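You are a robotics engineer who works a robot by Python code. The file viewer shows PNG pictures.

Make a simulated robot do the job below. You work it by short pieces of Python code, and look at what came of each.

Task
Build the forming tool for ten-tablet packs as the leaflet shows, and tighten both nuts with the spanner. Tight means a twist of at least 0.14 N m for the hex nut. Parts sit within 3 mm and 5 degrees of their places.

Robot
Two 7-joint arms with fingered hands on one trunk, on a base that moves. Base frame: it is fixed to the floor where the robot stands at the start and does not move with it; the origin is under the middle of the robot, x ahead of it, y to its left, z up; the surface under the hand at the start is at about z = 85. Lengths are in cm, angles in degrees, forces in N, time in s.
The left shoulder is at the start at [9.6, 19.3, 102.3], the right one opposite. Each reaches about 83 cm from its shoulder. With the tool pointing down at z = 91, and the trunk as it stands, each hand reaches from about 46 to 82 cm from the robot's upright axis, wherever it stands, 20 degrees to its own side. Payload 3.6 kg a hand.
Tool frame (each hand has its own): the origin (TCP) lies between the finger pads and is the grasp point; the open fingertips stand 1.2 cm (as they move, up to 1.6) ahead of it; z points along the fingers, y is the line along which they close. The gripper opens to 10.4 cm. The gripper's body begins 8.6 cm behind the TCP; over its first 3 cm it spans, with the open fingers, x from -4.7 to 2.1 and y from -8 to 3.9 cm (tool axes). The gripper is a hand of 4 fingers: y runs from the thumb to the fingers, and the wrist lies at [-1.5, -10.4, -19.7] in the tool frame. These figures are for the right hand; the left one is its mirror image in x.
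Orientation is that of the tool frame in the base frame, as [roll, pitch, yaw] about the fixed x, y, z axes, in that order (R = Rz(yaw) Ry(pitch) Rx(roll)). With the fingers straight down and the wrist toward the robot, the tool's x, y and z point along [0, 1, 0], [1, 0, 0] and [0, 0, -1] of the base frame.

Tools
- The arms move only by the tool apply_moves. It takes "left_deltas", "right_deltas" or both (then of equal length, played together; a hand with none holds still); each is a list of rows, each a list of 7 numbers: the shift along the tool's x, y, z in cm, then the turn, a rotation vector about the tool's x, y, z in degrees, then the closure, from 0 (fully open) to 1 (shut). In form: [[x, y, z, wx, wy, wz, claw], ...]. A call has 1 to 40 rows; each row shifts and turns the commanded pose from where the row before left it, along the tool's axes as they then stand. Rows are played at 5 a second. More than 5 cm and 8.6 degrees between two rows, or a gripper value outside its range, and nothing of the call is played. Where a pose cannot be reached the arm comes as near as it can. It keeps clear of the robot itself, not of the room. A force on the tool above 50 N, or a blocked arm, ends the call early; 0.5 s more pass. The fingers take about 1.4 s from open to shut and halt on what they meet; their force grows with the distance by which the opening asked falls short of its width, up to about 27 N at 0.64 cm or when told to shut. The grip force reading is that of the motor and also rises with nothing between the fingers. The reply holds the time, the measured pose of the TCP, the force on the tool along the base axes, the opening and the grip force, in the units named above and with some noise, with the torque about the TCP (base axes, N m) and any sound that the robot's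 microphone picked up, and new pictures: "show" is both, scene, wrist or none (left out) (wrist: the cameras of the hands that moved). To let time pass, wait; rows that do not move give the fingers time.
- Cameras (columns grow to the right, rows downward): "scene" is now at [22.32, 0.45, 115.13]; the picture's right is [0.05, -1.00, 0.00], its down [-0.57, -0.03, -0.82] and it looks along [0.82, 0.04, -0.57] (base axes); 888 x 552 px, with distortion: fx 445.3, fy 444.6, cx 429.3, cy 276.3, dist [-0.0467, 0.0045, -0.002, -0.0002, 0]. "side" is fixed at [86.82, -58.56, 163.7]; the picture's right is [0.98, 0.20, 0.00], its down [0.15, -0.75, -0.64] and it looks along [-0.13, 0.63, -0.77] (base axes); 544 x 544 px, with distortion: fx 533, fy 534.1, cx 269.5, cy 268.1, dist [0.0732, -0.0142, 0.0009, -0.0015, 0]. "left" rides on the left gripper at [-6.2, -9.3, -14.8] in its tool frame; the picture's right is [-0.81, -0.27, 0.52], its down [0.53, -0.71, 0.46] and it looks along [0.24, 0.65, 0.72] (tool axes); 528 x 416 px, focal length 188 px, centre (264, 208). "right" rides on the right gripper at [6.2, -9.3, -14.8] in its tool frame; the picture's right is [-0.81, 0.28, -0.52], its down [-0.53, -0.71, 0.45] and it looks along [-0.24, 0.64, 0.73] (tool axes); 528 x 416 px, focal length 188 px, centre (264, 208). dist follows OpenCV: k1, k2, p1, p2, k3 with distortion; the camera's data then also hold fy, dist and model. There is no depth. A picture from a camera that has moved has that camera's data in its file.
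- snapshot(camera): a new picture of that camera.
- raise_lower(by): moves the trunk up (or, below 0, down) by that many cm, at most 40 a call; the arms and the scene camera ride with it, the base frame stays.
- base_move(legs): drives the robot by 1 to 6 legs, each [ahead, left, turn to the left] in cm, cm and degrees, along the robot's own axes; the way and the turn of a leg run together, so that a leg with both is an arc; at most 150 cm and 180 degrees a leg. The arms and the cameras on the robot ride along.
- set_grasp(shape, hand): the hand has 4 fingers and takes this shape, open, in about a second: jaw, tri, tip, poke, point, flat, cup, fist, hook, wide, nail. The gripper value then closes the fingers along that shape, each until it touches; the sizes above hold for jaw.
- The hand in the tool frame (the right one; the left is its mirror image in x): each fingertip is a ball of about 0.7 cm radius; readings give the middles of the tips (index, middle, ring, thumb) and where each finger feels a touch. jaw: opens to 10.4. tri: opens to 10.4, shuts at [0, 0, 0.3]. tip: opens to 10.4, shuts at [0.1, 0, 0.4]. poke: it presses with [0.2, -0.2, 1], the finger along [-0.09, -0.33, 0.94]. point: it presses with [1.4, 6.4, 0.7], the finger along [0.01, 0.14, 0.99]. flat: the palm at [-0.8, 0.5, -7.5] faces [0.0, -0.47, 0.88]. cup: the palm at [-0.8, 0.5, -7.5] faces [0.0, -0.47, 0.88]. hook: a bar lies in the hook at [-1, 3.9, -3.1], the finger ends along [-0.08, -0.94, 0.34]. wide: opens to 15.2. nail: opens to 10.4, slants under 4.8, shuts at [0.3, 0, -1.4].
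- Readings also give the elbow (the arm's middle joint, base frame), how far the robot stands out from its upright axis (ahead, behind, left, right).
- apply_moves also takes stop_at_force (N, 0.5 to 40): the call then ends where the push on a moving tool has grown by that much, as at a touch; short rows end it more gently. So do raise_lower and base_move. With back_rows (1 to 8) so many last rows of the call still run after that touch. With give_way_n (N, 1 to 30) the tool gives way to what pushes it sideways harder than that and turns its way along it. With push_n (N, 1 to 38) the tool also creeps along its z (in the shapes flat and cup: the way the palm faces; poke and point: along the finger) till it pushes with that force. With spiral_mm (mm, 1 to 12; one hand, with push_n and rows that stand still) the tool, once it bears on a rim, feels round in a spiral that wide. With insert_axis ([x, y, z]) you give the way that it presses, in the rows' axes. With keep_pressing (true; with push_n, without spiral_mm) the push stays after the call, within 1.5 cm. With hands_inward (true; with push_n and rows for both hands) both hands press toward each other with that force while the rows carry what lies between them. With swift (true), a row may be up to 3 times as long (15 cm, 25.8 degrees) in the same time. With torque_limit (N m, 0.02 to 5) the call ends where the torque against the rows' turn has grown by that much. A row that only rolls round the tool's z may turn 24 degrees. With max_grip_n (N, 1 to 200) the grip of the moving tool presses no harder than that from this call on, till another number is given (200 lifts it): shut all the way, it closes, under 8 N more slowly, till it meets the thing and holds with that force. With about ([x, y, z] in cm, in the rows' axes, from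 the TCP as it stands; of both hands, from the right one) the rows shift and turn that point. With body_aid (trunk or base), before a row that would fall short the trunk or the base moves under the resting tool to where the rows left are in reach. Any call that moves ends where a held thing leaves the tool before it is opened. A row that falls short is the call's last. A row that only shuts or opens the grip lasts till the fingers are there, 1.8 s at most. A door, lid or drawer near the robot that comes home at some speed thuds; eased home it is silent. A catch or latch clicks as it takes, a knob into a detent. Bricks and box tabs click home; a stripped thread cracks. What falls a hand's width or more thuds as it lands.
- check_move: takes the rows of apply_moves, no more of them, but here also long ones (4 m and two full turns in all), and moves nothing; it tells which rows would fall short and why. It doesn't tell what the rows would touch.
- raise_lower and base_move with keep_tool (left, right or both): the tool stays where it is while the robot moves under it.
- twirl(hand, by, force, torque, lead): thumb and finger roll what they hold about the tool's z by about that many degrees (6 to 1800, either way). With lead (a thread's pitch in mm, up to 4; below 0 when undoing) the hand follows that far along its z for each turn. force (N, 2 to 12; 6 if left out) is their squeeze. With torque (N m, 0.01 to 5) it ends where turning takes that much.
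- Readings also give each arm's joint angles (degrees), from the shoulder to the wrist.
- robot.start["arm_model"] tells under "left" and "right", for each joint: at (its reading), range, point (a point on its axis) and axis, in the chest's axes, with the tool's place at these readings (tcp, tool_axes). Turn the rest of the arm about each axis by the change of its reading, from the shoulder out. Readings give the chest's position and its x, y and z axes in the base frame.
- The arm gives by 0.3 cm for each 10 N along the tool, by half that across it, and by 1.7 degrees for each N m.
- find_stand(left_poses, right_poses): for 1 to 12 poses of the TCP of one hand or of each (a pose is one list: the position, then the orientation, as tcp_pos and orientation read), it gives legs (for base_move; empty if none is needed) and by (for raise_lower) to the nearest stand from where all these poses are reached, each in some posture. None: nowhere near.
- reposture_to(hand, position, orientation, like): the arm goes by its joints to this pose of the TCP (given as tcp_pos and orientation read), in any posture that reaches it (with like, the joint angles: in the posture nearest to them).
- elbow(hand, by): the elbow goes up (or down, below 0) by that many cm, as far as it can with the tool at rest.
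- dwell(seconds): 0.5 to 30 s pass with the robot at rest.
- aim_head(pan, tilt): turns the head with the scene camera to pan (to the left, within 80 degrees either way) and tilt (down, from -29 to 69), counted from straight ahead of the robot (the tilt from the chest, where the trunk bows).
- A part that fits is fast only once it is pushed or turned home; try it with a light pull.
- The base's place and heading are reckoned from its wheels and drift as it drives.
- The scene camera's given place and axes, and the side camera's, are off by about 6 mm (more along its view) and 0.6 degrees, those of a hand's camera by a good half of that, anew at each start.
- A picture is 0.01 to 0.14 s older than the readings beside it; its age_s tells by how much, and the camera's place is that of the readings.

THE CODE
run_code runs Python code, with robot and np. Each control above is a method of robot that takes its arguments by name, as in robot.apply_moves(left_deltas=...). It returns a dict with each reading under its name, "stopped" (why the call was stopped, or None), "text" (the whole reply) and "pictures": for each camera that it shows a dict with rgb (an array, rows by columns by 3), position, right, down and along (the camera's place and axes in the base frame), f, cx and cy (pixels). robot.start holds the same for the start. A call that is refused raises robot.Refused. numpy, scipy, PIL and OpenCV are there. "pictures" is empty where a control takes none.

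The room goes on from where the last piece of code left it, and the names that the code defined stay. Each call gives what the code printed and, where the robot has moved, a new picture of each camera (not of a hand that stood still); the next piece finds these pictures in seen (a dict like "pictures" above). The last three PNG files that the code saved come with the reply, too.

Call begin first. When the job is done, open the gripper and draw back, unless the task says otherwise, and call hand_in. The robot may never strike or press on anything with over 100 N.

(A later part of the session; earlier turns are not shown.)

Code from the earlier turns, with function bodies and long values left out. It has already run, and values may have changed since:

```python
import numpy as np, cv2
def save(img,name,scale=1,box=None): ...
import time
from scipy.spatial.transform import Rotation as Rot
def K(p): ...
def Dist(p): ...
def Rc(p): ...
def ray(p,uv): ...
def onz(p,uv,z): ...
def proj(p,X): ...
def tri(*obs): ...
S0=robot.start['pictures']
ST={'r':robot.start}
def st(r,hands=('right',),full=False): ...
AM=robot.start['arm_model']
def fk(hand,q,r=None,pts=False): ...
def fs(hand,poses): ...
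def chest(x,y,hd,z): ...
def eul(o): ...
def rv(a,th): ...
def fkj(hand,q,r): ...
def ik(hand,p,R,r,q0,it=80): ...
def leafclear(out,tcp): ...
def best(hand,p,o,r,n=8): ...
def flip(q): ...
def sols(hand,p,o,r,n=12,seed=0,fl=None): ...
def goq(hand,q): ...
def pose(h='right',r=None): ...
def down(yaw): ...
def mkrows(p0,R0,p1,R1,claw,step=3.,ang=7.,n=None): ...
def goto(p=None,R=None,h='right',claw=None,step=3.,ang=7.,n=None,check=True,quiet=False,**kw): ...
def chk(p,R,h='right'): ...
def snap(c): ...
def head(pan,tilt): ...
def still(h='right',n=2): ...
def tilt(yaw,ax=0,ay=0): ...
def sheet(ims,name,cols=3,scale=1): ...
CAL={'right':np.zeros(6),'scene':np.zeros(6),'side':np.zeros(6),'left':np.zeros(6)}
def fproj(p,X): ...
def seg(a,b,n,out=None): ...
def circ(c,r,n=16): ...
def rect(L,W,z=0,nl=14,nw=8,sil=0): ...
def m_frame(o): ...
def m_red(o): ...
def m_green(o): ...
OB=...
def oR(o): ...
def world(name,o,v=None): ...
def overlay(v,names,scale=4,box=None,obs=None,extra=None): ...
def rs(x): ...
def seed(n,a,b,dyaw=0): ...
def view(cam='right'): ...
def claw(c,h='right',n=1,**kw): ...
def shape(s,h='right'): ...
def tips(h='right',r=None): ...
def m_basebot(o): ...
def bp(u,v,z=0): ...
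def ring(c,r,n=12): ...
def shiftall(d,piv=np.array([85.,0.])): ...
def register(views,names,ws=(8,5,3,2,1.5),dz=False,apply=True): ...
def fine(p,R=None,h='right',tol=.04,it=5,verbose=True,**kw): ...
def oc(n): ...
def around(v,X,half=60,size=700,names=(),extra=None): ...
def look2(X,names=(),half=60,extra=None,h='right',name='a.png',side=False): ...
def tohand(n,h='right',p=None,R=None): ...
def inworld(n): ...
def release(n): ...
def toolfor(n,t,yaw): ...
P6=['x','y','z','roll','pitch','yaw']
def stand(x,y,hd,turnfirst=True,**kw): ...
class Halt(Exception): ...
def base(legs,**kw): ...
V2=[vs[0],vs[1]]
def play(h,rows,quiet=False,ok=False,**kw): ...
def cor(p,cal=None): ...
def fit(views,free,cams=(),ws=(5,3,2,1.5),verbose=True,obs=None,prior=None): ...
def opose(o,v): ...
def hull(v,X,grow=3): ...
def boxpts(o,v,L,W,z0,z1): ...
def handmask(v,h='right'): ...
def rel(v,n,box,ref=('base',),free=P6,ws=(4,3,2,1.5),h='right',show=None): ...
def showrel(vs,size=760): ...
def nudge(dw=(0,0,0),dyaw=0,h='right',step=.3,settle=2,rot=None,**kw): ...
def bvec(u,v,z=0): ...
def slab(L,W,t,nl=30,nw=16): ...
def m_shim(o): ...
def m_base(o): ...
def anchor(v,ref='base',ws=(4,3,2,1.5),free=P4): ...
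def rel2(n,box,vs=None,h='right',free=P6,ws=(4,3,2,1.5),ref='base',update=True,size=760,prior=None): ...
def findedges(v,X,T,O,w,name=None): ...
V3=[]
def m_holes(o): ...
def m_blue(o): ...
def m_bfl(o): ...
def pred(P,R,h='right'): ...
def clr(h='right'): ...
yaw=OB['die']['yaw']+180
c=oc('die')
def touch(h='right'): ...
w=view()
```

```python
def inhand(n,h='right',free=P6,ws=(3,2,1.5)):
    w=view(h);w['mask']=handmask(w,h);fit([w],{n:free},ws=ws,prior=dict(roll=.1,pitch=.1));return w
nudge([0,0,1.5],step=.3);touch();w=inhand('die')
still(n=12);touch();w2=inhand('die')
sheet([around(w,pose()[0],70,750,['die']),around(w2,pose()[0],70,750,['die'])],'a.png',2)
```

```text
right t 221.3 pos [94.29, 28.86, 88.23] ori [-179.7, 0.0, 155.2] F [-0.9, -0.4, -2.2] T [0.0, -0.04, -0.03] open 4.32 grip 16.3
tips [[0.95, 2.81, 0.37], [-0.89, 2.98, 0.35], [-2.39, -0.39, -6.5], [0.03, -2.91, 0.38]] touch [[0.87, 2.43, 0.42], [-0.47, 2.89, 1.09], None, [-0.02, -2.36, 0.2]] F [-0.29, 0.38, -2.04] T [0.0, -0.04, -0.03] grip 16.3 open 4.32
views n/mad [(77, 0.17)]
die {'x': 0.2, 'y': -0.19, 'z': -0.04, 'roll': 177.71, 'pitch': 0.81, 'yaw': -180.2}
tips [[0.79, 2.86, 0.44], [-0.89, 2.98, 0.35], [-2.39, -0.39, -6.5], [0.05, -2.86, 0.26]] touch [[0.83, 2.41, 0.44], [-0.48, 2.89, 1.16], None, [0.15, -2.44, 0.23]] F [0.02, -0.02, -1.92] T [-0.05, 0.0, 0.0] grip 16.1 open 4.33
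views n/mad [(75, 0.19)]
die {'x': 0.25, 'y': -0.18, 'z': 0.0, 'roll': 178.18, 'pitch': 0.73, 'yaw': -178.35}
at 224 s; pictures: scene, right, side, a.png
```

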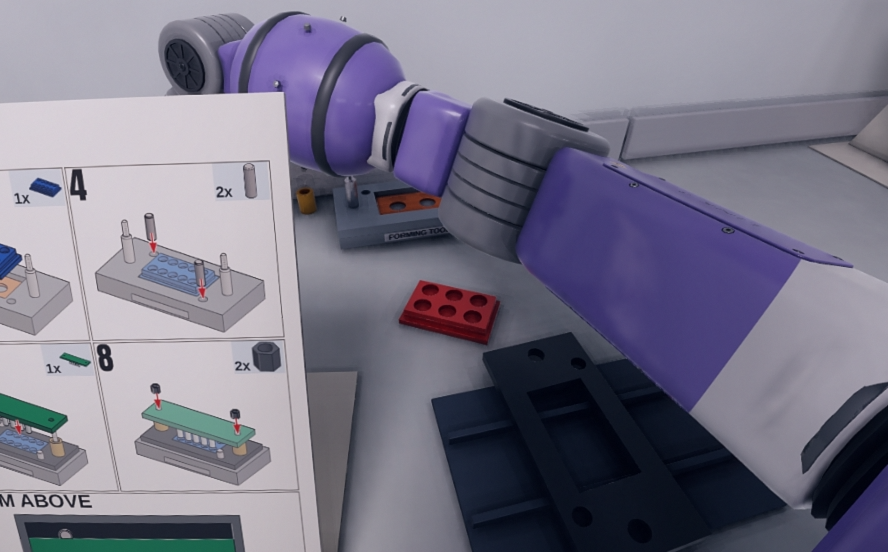

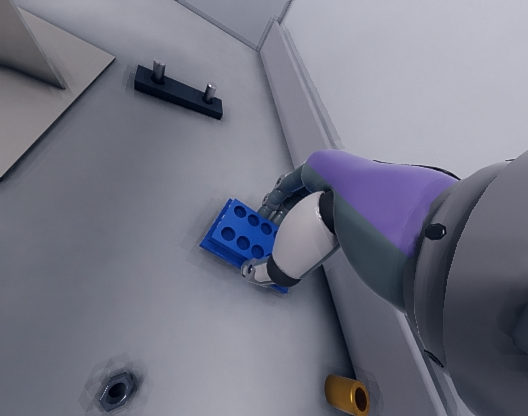

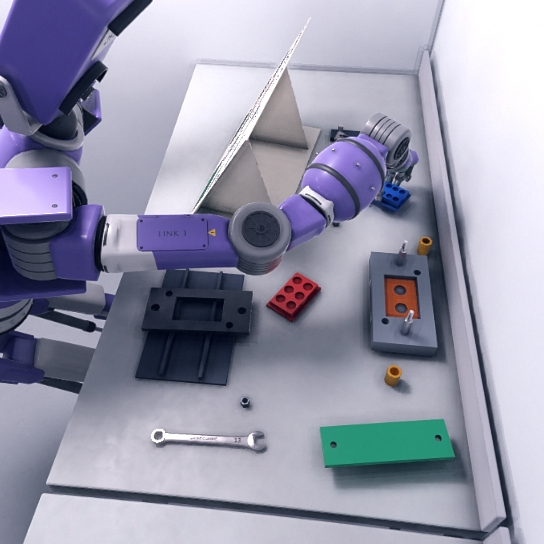

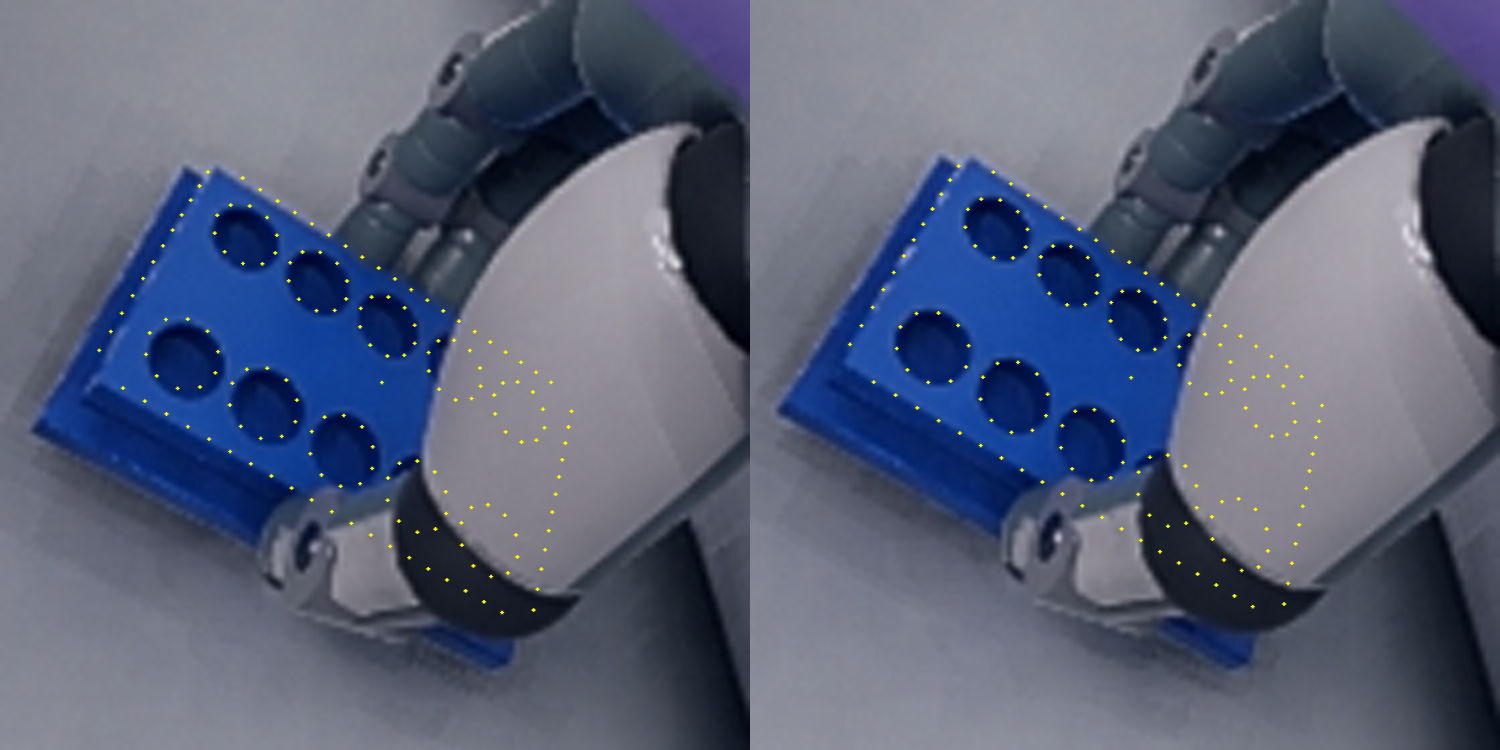

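```python
yb=OB['base']['yaw']
print(inworld('die'))
DB=(9.1,5.7,0,-1.6)
P,R=toolfor('die',bp(0,0,2.1),yb-180);yt=Rot.from_matrix(R).as_euler('xyz',degrees=True);print(P,yt)
Rv=down(yt[2]);z=P[2]
p0,R0=pose()
rows=mkrows(p0,R0,[92,24,z],down(145),1,2,6)+mkrows(np.array([92,24,z]),down(145),[89.5,14,z],down(115),1,2,6)+mkrows(np.array([89.5,14,z]),down(115),[89.8,.8,z],Rv,1,2,6)
print(robot.check_move(right_deltas=rows)['text'])
play('right',rows);touch();clr()
w=inhand('die')
P,R=toolfor('die',bp(0,0,2.1),yb-180);print(P,Rot.from_matrix(R).as_euler('xyz',degrees=True))
goto(P,R,step=1.2,stop_at_force=6);still();touch()
d,e=rel2('die',DB)
```

```text
(array([94.  , 28.81, 88.26]), array([ -2.12,  -0.74, -26.44]))
[98.91  1.37 89.92] [178.16  -0.68  97.21]
every row is in reach
right fingertips at the last pose, as now bent (base frame): [[92.4, 1.9, 89.4], [92.7, 0.3, 89.4], [89.5, -1.8, 96.3], [86.7, 0.5, 89.5]]
right t 227.5 pos [89.58, 0.67, 89.78] ori [180.0, -0.1, 97.1] F [-0.2, 0.4, -1.7] T [-0.06, 0.01, -0.02] open 4.27 grip 15.9
tips [[0.89, 2.91, 0.47], [-0.89, 2.98, 0.35], [-2.39, -0.39, -6.5], [0.02, -2.93, 0.31]] touch [[0.96, 2.37, 0.5], [-0.62, 2.79, 1.06], None, [-0.02, -2.41, 0.31]] F None T [-0.06, 0.01, -0.02] grip 15.9 open 4.27
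elbow [70.57, -28.82, 103.4] [109.1, 60.8, -66.2, 115.2, 53.1, -88.7, 67.1] [29.7 15.2 15.2 18.5]
views n/mad [(77, 0.19)]
die {'x': 0.26, 'y': 0.13, 'z': 0.04, 'roll': 178.21, 'pitch': 1.77, 'yaw': -179.75}
[98.61  1.32 89.94] [178.2   -1.76  95.84]
right t 231.5 pos [98.56, 1.3, 89.91] ori [178.5, -1.9, 95.8] F [-0.3, 0.4, -2.2] T [-0.01, 0.0, -0.01] open 4.16 grip 16.0
tips [[0.76, 2.82, 0.39], [-1.0, 2.78, 0.29], [-2.39, -0.39, -6.5], [0.02, -2.93, 0.31]] touch [[0.8, 2.37, 0.39], [-0.9, 2.45, 0.28], None, [-0.06, -2.39, 0.3]] F [-0.2, 0.06, -2.04] T [-0.02, 0.02, -0.01] grip 15.8 open 4.16
rel [-0.05  0.13  1.8 ] [   0.65    0.39 -179.32] [(84, 0.12), (77, 0.25)] [(array([0.01, 0.02, 0.03]), 0.06, [(63, 0.09)]), (array([0.03, 0.05, 0.06]), 0.26, [(43, 0.11)])]
  in hand {'x': 0.27, 'y': 0.08, 'z': 0.23, 'roll': 179.02, 'pitch': 1.49, 'yaw': 179.27}
at 232 s; pictures: scene, right, side, a.png
```

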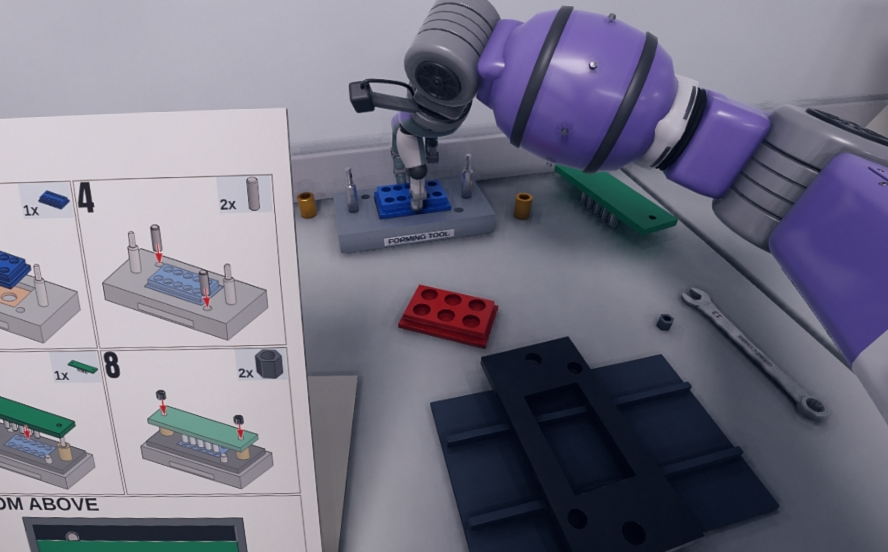

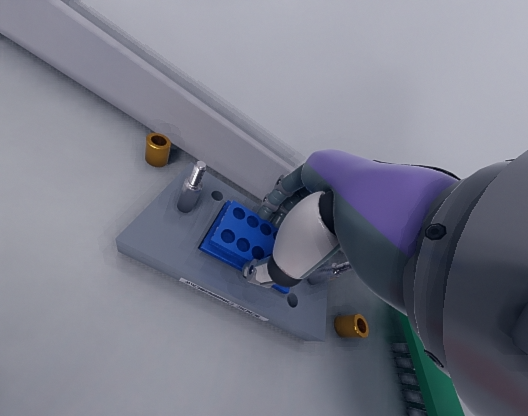

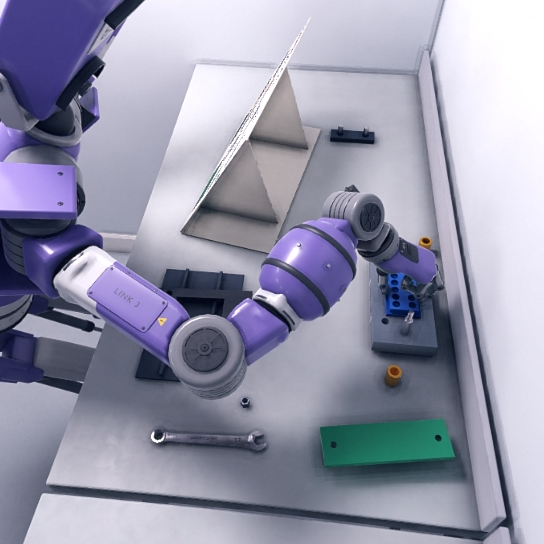

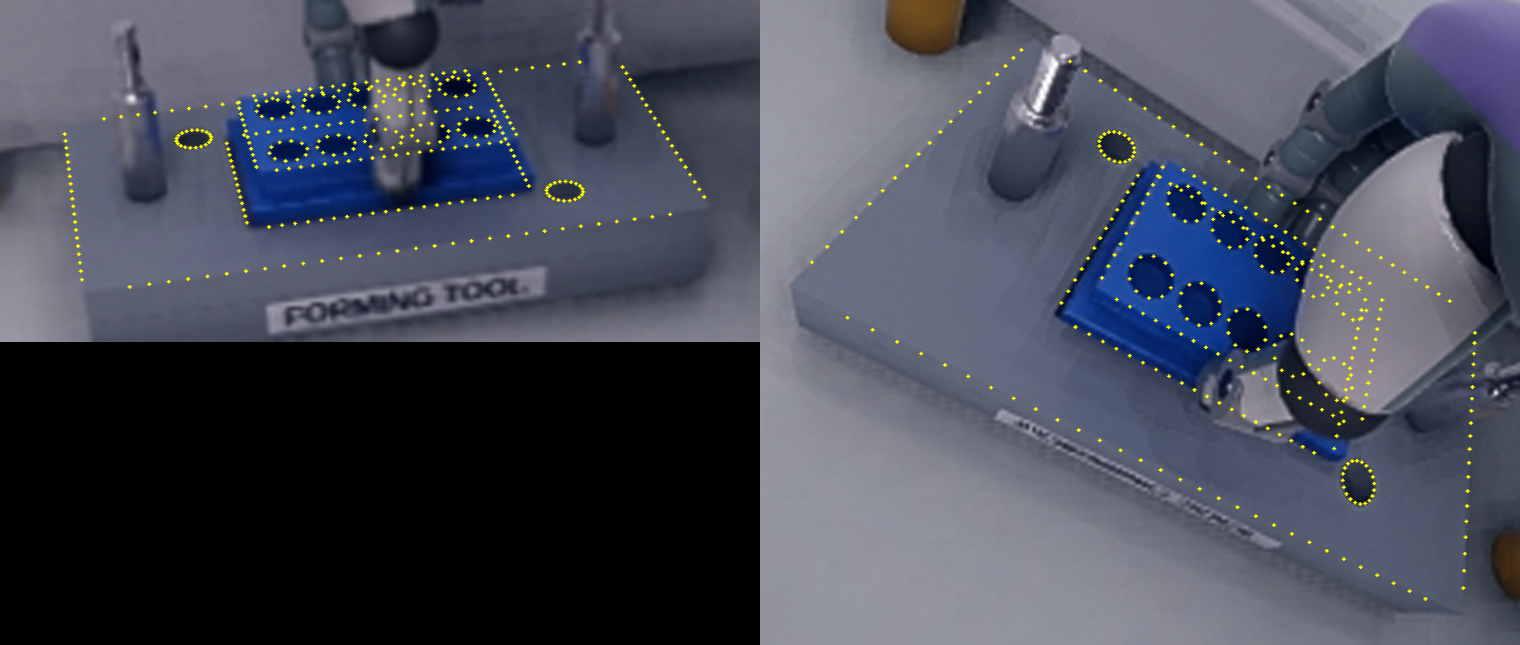

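```python
def wrap(a,m=180): return (a+m/2)%m-m/2
nudge(bvec(-d[0],-d[1],0),-wrap(e[2]),step=.1)
d,e=rel2('die',DB)
if abs(d[0])<.08 and abs(d[1])<.08 and abs(wrap(e[2]))<.8:
    r=nudge([0,0,-.7],step=.1,stop_at_force=3,ok=True);touch()
    d,e=rel2('die',DB)
```

```text
right t 232.9 pos [98.75, 1.55, 90.01] ori [178.3, -1.9, 94.9] F [-1.2, 0.7, -2.1] T [0.01, -0.01, 0.0] open 4.16 grip 16.3
rel [-0.06  0.01  1.85] [  0.44  -0.25 179.59] [(86, 0.14), (73, 0.27)] [(array([-0.01,  0.02,  0.04]), 0.04, [(59, 0.08)]), (array([ 0.14, -0.03,  0.18]), 0.25, [(38, 0.14)])]
  in hand {'x': -0.05, 'y': 0.08, 'z': 0.16, 'roll': 178.73, 'pitch': 2.13, 'yaw': 179.45}
right t 235.1 pos [98.7, 1.49, 89.19] ori [178.4, -1.9, 94.9] F [-0.5, 0.4, -0.5] T [-0.01, 0.06, 0.02] open 4.16 grip 16.5
tips [[0.76, 2.82, 0.39], [-1.0, 2.78, 0.29], [-2.39, -0.39, -6.5], [0.02, -2.93, 0.31]] touch [[0.83, 2.37, 0.46], [-0.86, 2.44, 0.28], None, [0.01, -2.48, 0.39]] F [-0.22, -0.17, -0.37] T [-0.01, 0.06, 0.02] grip 16.5 open 4.16
rel [0.02 0.   1.16] [  0.34  -1.34 179.86] [(85, 0.15), (78, 0.23)] [(array([-0.02,  0.03,  0.06]), 0.1, [(67, 0.1)]), (array([0.09, 0.04, 0.07]), 0.08, [(54, 0.08)])]
  in hand {'x': 0.15, 'y': 0.11, 'z': 0.15, 'roll': 178.71, 'pitch': 3.22, 'yaw': 179.33}
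at 235 s; pictures: scene, right, side, a.png
```

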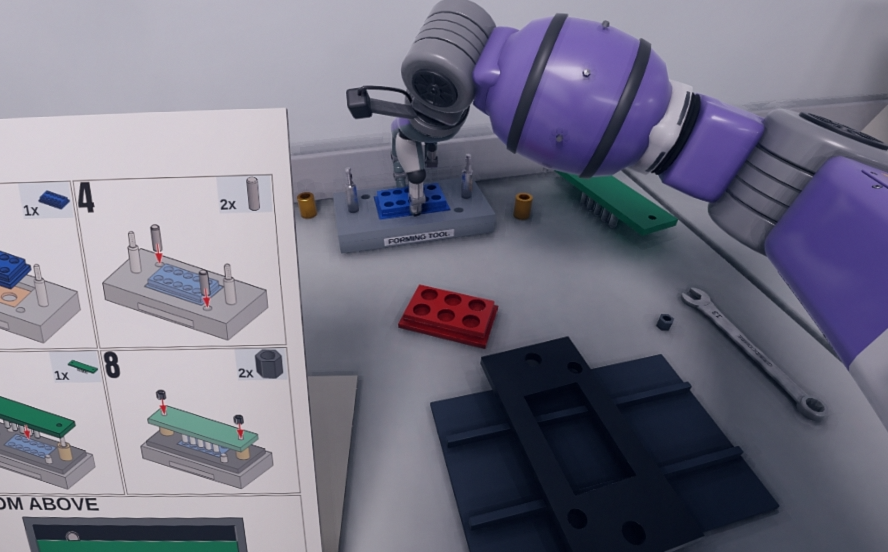

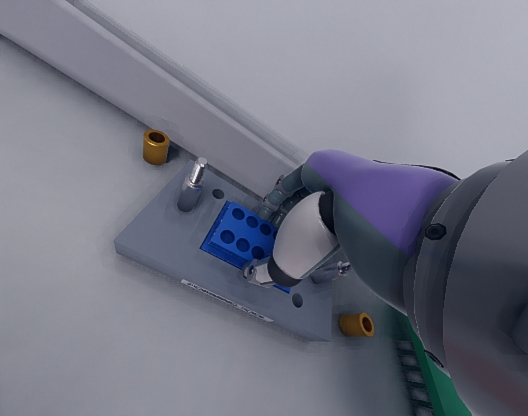

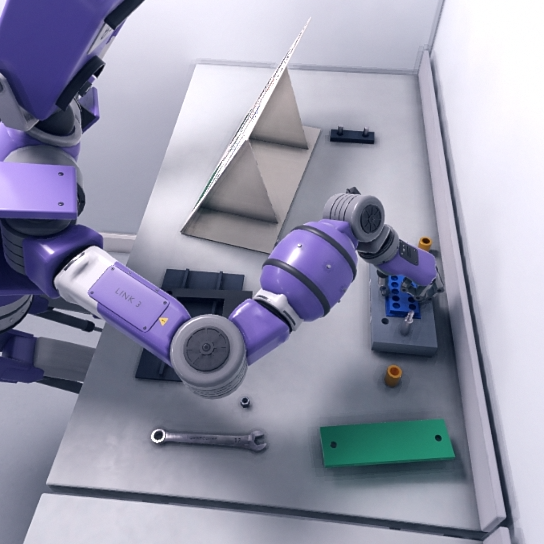

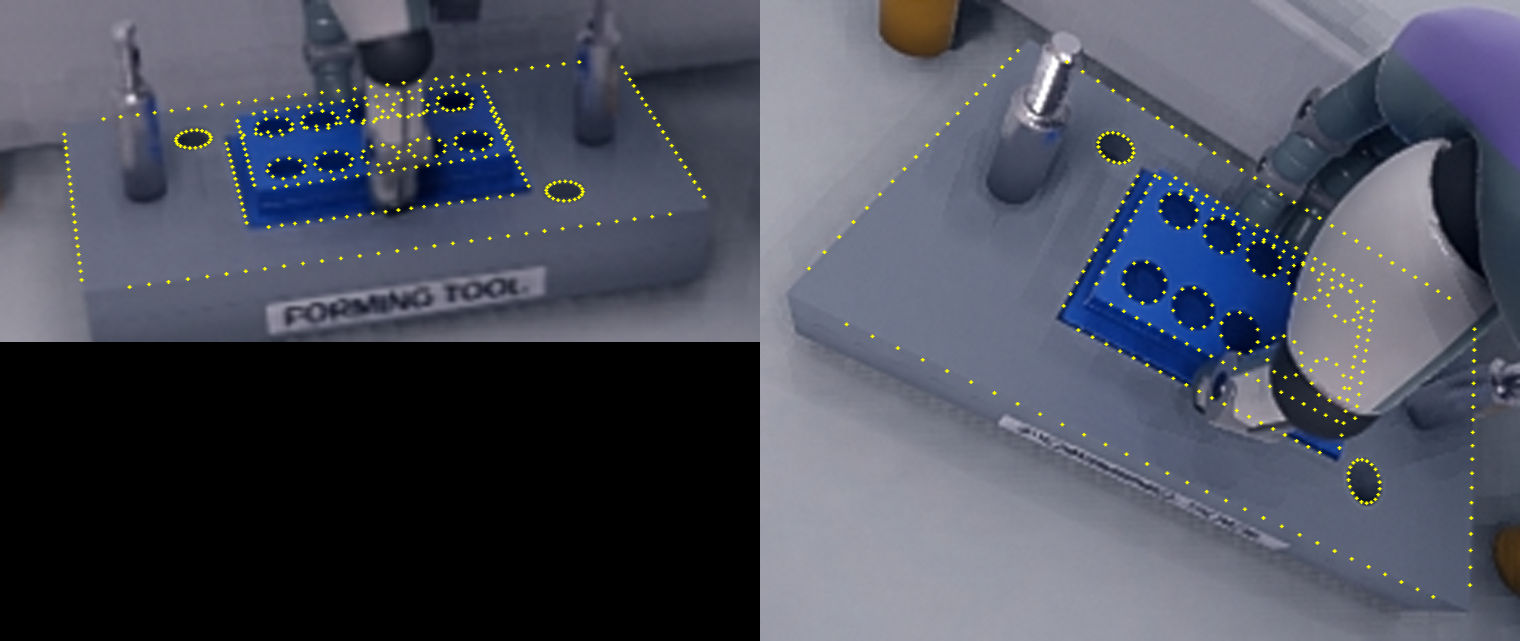

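```python
claw(.38,n=2);release('die');t=bp(0,0,.85);OB['die'].update(x=t[0],y=t[1],z=t[2])
nudge([0,0,3],step=.7);goto([98,-2,98],110);goto([99,-6,97.5],110);still(n=3)
d,e=rel2('die',DB,size=900)
sheet([around(v,oc('base'),70,760,extra=[[0,0,0]]) for v in ST['us']],'b.png',2)
```

```text
right t 236.7 pos [98.69, 1.49, 89.2] ori [178.3, -1.9, 94.9] F [-0.6, 0.1, 0.2] T [-0.03, -0.03, 0.0] open 6.46 grip 0.0
right t 238.2 pos [98.64, 1.58, 92.27] ori [178.3, -1.9, 94.9] F [0.0, -0.3, -0.2] T [-0.03, 0.01, -0.02] open 6.47 grip 0.1
right t 239.2 pos [98.04, -2.21, 98.12] ori [179.5, 0.0, 110.2] F [0.3, 0.0, 0.2] T [0.02, -0.01, -0.01] open 6.47 grip 0.1
right t 240.0 pos [99.07, -5.97, 97.33] ori [-179.7, 0.2, 110.0] F [-0.6, 0.4, 0.0] T [0.0, 0.0, 0.02] open 6.47 grip 0.1
rel [ 0.01 -0.01  1.01] [  0.47   0.08 179.66] [(144, 0.15), (164, 0.11)] [(array([0.01, 0.03, 0.04]), 0.03, [(65, 0.09)]), (array([-0.03,  0.  ,  0.14]), 0.2, [(90, 0.08)])]
at 241 s; pictures: scene, right, side, a.png, b.png
```

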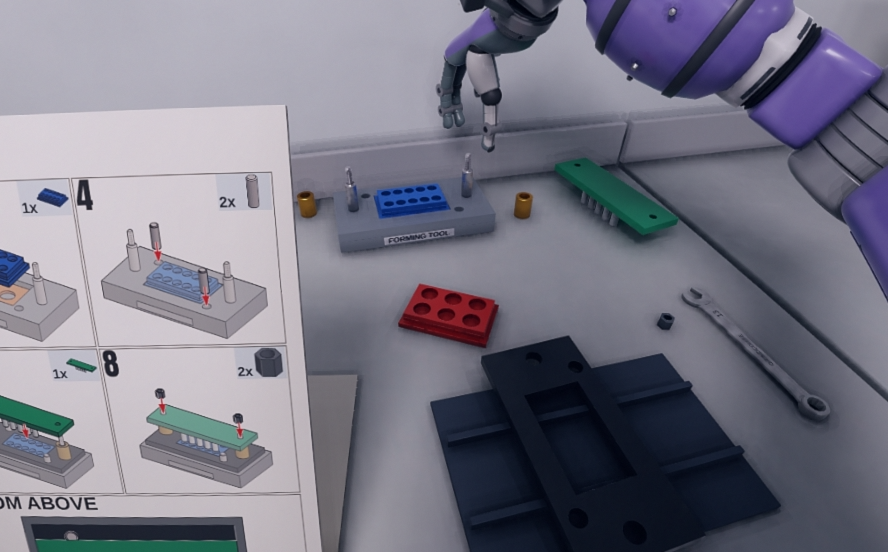

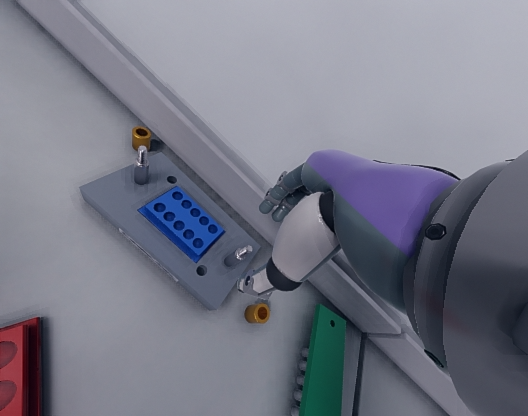

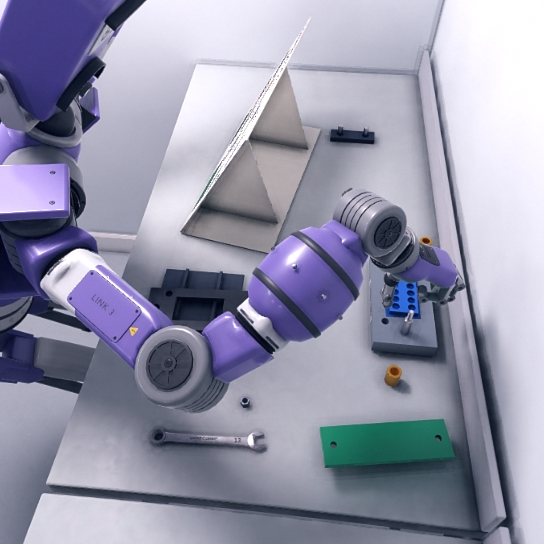

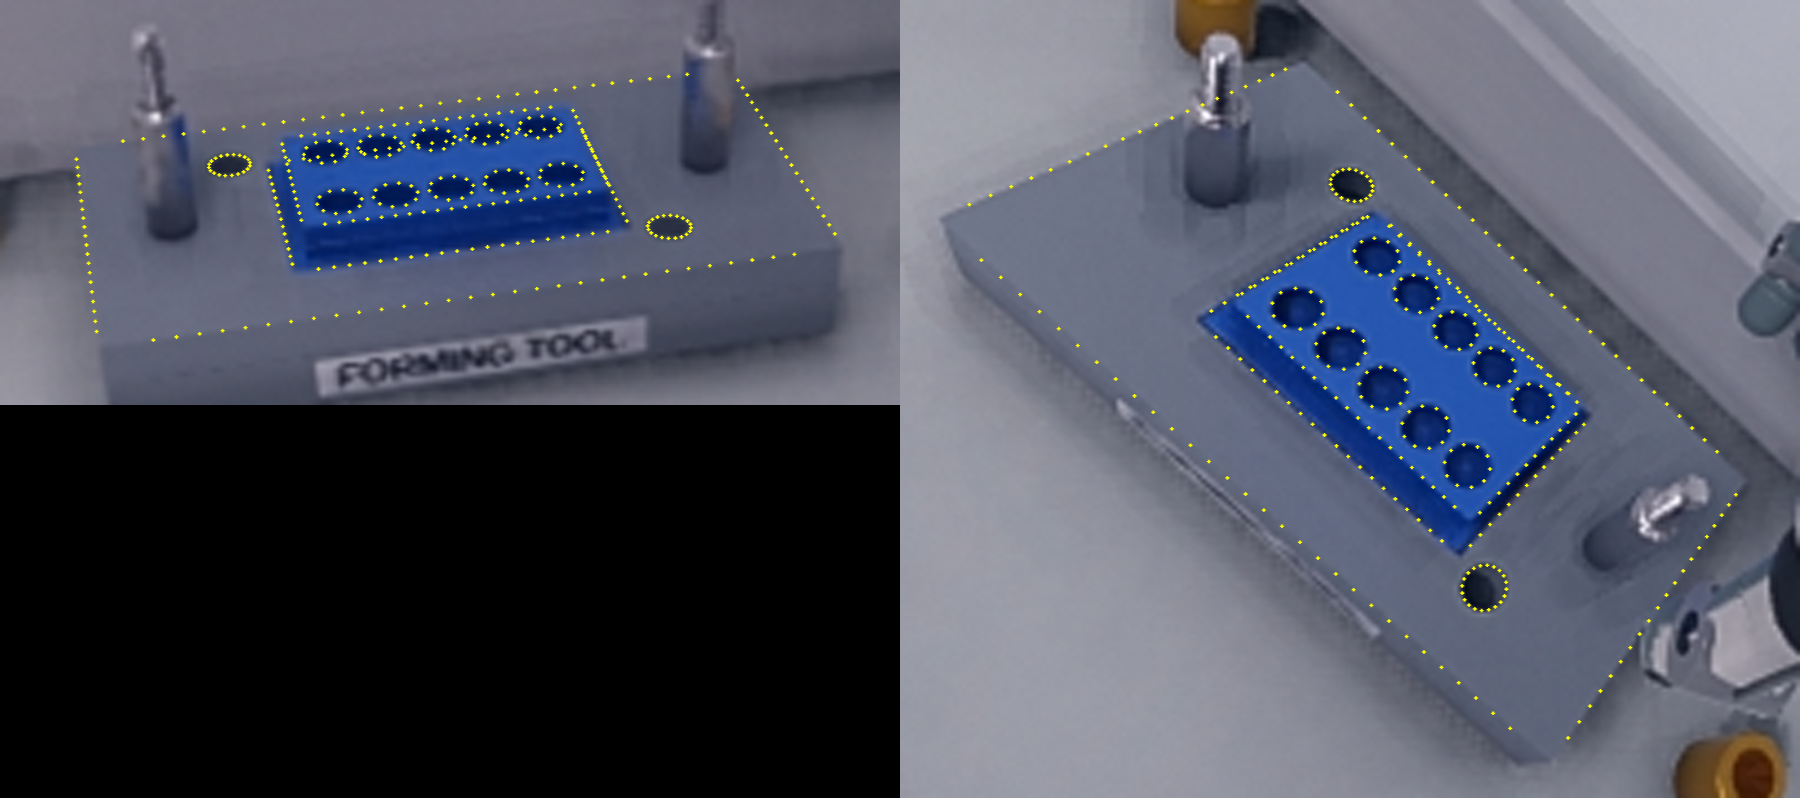

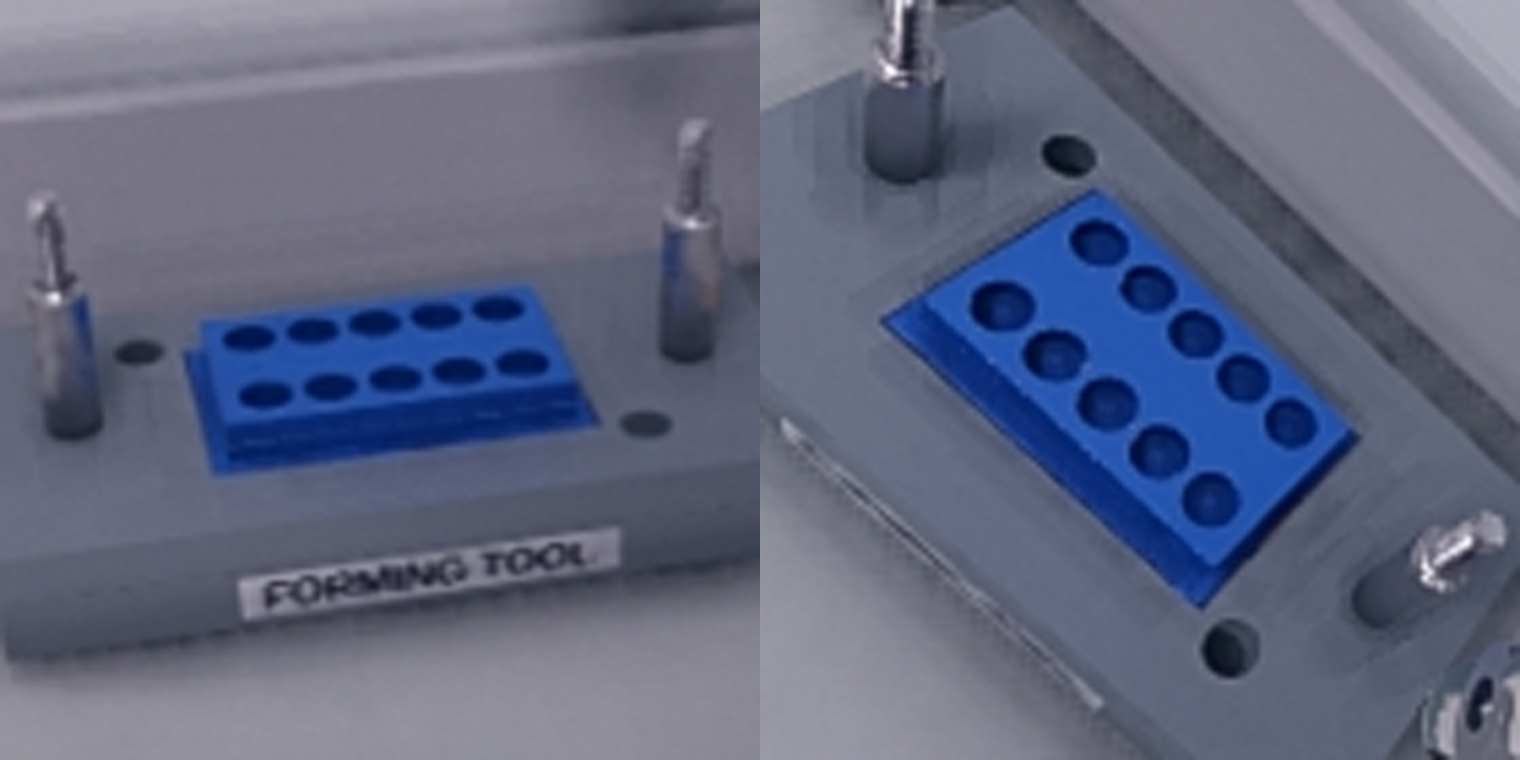

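```python
def grid(v,c,half=40,size=800,step=10):
    H,W=v['rgb'].shape[:2];x0=int(np.clip(c[0]-half,0,W-2*half));y0=int(np.clip(c[1]-half,0,H-2*half));s=size/(2*half)
    im=cv2.resize(v['rgb'][y0:y0+2*half,x0:x0+2*half],(size,size),interpolation=cv2.INTER_CUBIC)
    im=np.clip((im/255.)**.7*255*1.1,0,255).astype(np.uint8)
    for x in range(-(-x0//step)*step,x0+2*half,step):
        X=int((x-x0+.5)*s);cv2.line(im,(X,0),(X,12),(255,255,0),1);cv2.putText(im,str(x),(X-12,26),0,.45,(255,255,0),1)
        for y in range(-(-y0//step)*step,y0+2*half,step): cv2.circle(im,(X,int((y-y0+.5)*s)),1,(255,0,0),-1)
    for y in range(-(-y0//step)*step,y0+2*half,step):
        Y=int((y-y0+.5)*s);cv2.line(im,(0,Y),(12,Y),(255,255,0),1);cv2.putText(im,str(y),(14,Y+5),0,.45,(255,255,0),1)
    return im
s0=dict(S0['side']);s0['cam']='side'
sheet([grid(w2,(180,85),50),grid(V3[2],(110,78),50),grid(V2[2],(235,92),25),grid(s0,(353,133),25)],'a.png',2)
```

```text
at 241 s; pictures: a.png
```

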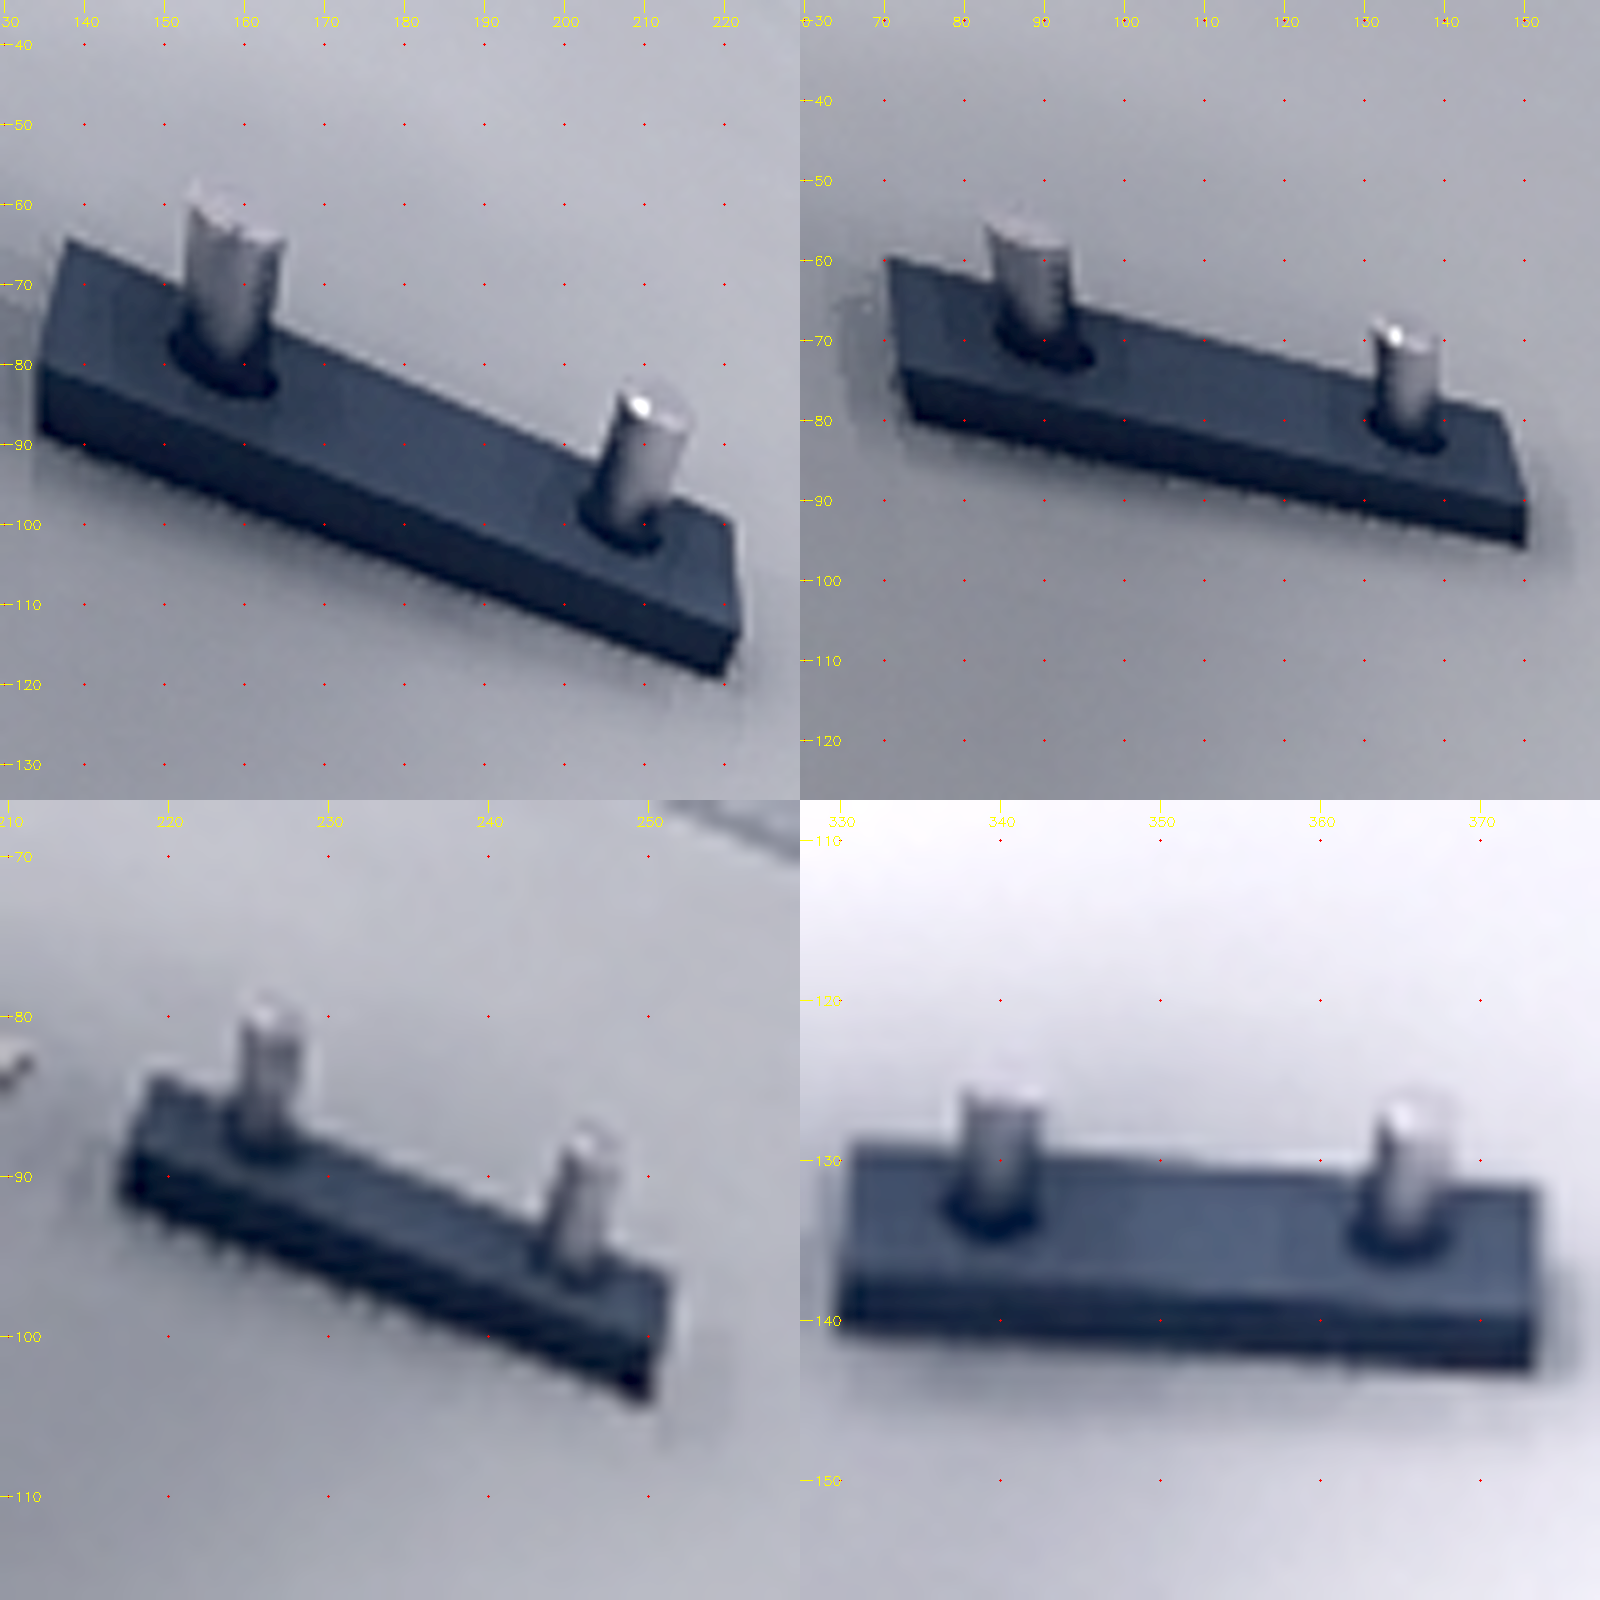

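```python
a,b,c3=cor(w2),cor(V3[2]),cor(V2[2])
print('top1',tri((a,(159.3,61.3)),(b,(88.3,56.3)),(c3,(226.7,80))))
print('top2',tri((a,(211.5,85.3)),(b,(135,69.3)),(c3,(246.3,88))))
print('hole1',tri((a,(157.5,80)),(b,(90,70.3)),(c3,(226,87.5))))
print('hole2',tri((a,(207,99.8)),(b,(135.5,81.3)),(c3,(245,95.3))))
print('bottom',tri((a,(134.3,88.3)),(b,(74,80))),tri((a,(220,119.5)),(b,(150.3,96))))
# side camera on the present objects
sv=view('side');sv['mask']=None
sv0=dict(s0);sv0['skip']=()
obs={k:dict(OB[k]) for k in ('base','red','frame','green')}
CAL['side']=np.zeros(6)
for ws in ((8,6),(4,3,2,1.5)): fit([sv0],{k:[] for k in obs},cams=('side',),ws=ws,obs=obs)
sheet([overlay(sv0,list(obs),1000,obs=obs)],'a.png',1)
sc_=cor(sv0);print(onz(sc_,(339.4,133),86.2),onz(sc_,(365,134.3),86.2))
print('leaf',tri((sc_,(249,139)),(cor(V3[0]|{'cam':'right'}),(0,0)))[0]*0,onz(sc_,(249,139),111.6),onz(sc_,(311,17),111.6),onz(sc_,(181,234),85),onz(sc_,(321,129),85.3))
print('table far-left corner',onz(sc_,(419,76),85),onz(sc_,(195,65),85))
```

```text
top1 (array([82.47, 48.47, 88.36]), array([0.14, 0.06, 0.11]))
top2 (array([88.36, 49.4 , 88.1 ]), array([0.07, 0.08, 0.08]))
hole1 (array([82.53, 48.19, 86.4 ]), array([0.17, 0.11, 0.27]))
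hole2 (array([88.45, 49.5 , 85.91]), array([0.12, 0.1 , 0.16]))
bottom (array([80.85, 44.22, 86.91]), array([0.01, 0.01])) (array([90.67, 48.09, 84.72]), array([0.05, 0.05]))
views n/mad [(424, 0.17)]
base {}
red {}
frame {}
green {}
side [ 0.79  0.5  -0.4  -0.13  0.26 -0.12]
views n/mad [(411, 0.16)]
base {}
red {}
frame {}
green {}
side [ 0.71  0.7  -0.39 -0.25  0.21 -0.12]
[82.23 49.08 86.2 ] [88.26 49.72 86.2 ]
leaf [ 0. -0.  0.] [ 70.11   9.19 111.6 ] [ 73.56  51.28 111.6 ] [54.65 10.78 85.  ] [77.58 51.09 85.3 ]
table far-left corner [100.17  79.91  85.  ] [38.9  73.79 85.  ]
at 241 s; pictures: a.png
```

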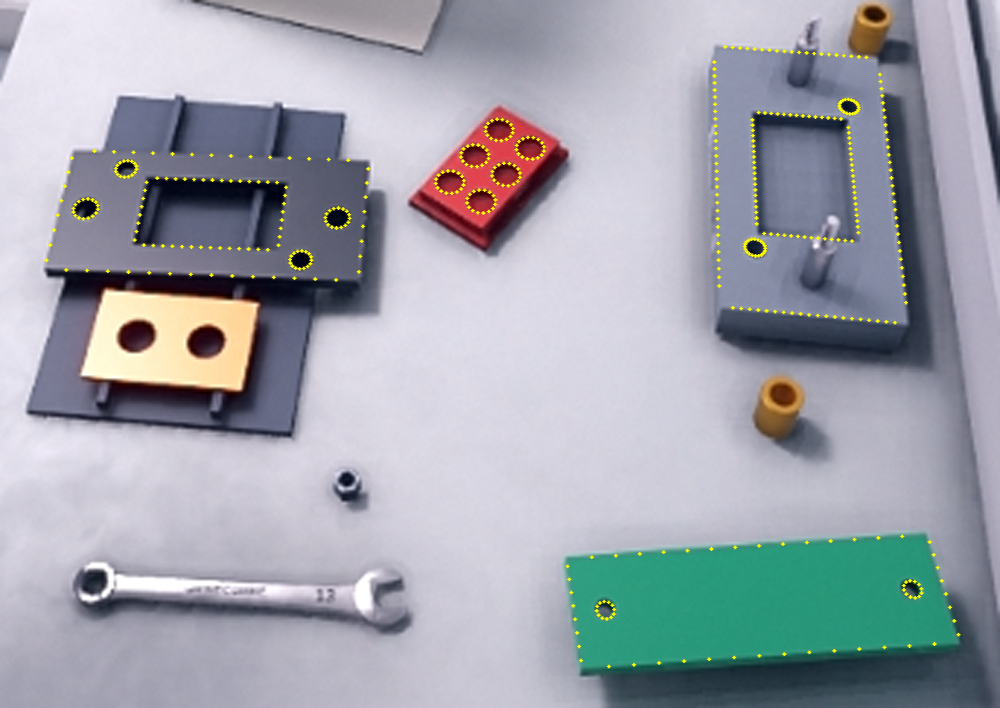

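```python
LEAF=np.array([[54.65,10.6,85.2],[70.0,9.2,111.8],[73.6,51.3,111.8],[58.2,52.6,85.2]])
NX=np.array([np.cos(np.radians(5.5)),np.sin(np.radians(5.5)),0]);NY=np.array([-NX[1],NX[0],0])
def dleaf(X):
    e1=LEAF[1]-LEAF[0];e2=LEAF[2]-LEAF[1];l1=np.linalg.norm(e1);l2=np.linalg.norm(e2);e1=e1/l1;e2=e2/l2
    D=X-LEAF[0];a=np.clip(D@e1,0,l1);b=np.clip(D@e2,0,l2);return np.linalg.norm(D-a[:,None]*e1-b[:,None]*e2,axis=1)
def spheres(h,q,r):
    t,TA,out,J=fkj(h,q,r);sx=1 if h=='right' else -1;L=lambda a,b,f:a+(b-a)*f
    S=[(L(out[1],out[3],f),6) for f in (.2,.4,.6,.8)]+[(out[3],7.2)]+[(L(out[3],out[5],f),rr) for f,rr in ((.2,5.5),(.4,5),(.55,6.3),(.7,6.5),(.85,5.3))]+[(out[5],5)]
    S+=[(t+TA@np.array([sx*a,b,c]),rr) for a,b,c,rr in ((-1.5,-7,-15.3,4),(-1.2,-3,-12,4),(-1.2,1,-9,3.7),(6.2,-9.3,-14.8,3),(0,-4,-7,2))]
    return np.array([s[0] for s in S]),np.array([s[1] for s in S])
def surplus(h,q,r):
    X,rr=spheres(h,q,r)
    return np.array([(dleaf(X)-rr).min(),((np.array([38.9,74.3,0])-X)@NY-rr).min(),((np.array([98.7,1.6,0])-X)@NX+11-rr).min(),(X[:-1,2]-rr[:-1]-86).min()])
def swivel(h,P,R,r,q0):
    out=[];q,e,o=ik(h,np.array(P,float),R,r,q0)
    if e>.1: return out
    rg=np.array(AM[h]['range'])
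    for s in (1,-1):
        qq=q.copy();prev=None
        for i in range(14):
            J=fkj(h,qq,r)[3];n=np.linalg.svd(J)[2][-1]
            n=n*np.sign(n@prev) if prev is not None else n*s*np.sign(n[2]);prev=n
            qq,e,o=ik(h,np.array(P,float),R,r,np.clip(qq+n*12,rg[:,0],rg[:,1]),it=10)
            if e>.1: break
            out.append(qq)
    return [q]+out
def bests(h,P,R,r):
    q0=[115,25,-80,75,80,-65,20] if h=='right' else [105,30,-85,60,120,-65,-70]
    L=[(surplus(h,q,r),q) for q in swivel(h,P,R,r,q0) if q[3]>25]
    return max(L,key=lambda s:s[0].min()) if L else None
t0=time.time();res_=[]
for h,stands,yaws in [('right',[(28,y,hd,z) for y in (20,30,38) for hd in (25,45) for z in (124,130)],(175,200,225)),('left',[(27,y,hd,z) for y in (24,32) for hd in (-15,5.6) for z in (114,122)],(-25,0,25))]:
    for s in stands:
        for yaw in yaws:
            b=bests(h,[82.4,48.8,88],down(yaw),chest(*s))
            if b: res_.append((round(b[0].min(),1),h,s,yaw,b[0].round(1),b[1].round()))
for h in ('right','left'):
    for x in sorted([x for x in res_ if x[1]==h],key=lambda x:-x[0])[:8]: print(x)
print(time.time()-t0)
```

```text
(np.float64(6.4), 'right', (28, 38, 45, 124), 225, array([ 6.4, 24.3,  9.9,  7.3]), array([ 125.,   52., -147.,   77.,  162.,  -52., -111.]))
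(np.float64(6.0), 'right', (28, 30, 45, 124), 225, array([ 6. , 24.3,  9.9,  7.3]), array([ 118.,   41., -139.,   66.,  164.,  -54., -106.]))
(np.float64(5.1), 'right', (28, 38, 45, 130), 225, array([ 5.1, 24.3,  9.9,  7.3]), array([  95.,   44., -134.,   56.,  164.,  -58., -116.]))
(np.float64(5.0), 'right', (28, 30, 45, 124), 200, array([ 5. , 24.6, 13.6,  7.3]), array([ 125.,   47., -145.,   82.,  164.,  -31.,  -86.]))
(np.float64(4.6), 'right', (28, 38, 45, 124), 200, array([ 4.6, 24.6, 13.6,  7.3]), array([ 129.,   61., -147.,   90.,  153.,  -33.,  -86.]))
(np.float64(4.2), 'right', (28, 20, 45, 124), 200, array([ 4.2, 24.6, 13.6,  7.3]), array([ 114.,   34., -130.,   64.,  155.,  -36.,  -74.]))
(np.float64(4.1), 'right', (28, 38, 45, 130), 200, array([ 4.1, 24.6, 13.6,  7.3]), array([ 100.,   53., -136.,   72.,  164.,  -35.,  -97.]))
(np.float64(3.6), 'right', (28, 30, 45, 130), 200, array([ 3.6, 24.6, 13.6,  7.3]), array([  96.,   41., -132.,   61.,  164.,  -37.,  -91.]))
(np.float64(4.4), 'left', (27, 32, -15, 122), -25, array([ 4.4,  4.6, 11.1,  7.3]), array([ 123.,   49., -138.,   68.,  156.,  -65., -113.]))
(np.float64(4.3), 'left', (27, 32, -15, 114), -25, array([ 4.8,  5.4, 11.1,  4.3]), array([  73.,   42.,  -14.,   79.,   86., -114.,  -80.]))
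(np.float64(4.0), 'left', (27, 32, 5.6, 114), -25, array([ 4. ,  4.1, 11.1,  7.3]), array([106.,  24., -68.,  53., 107., -96., -91.]))
(np.float64(3.9), 'left', (27, 32, 5.6, 114), 0, array([ 3.9,  4.5, 15.2,  4.8]), array([  85.,   21.,  -29.,   71.,   76., -101.,  -64.]))
(np.float64(3.7), 'left', (27, 24, -15, 114), 0, array([ 4. ,  3.7, 15.2,  7.3]), array([ 63.,  65., -20.,  83., 102., -90., -69.]))
(np.float64(3.6), 'left', (27, 24, -15, 122), 0, array([ 3.6,  3.6, 15.2,  7.3]), array([ 74.,  68., -58.,  73., 115., -72., -82.]))
(np.float64(3.6), 'left', (27, 24, 5.6, 114), 0, array([ 3.6,  3.8, 15.2,  7.3]), array([112.,  42., -84.,  64., 120., -78., -78.]))
(np.float64(3.6), 'left', (27, 32, 5.6, 122), 0, array([ 3.6,  4. , 15.2,  7.3]), array([ 81.,  23., -46.,  58.,  85., -85., -75.]))
7.254062652587891
at 241 s; pictures: none, as the robot has not moved
```

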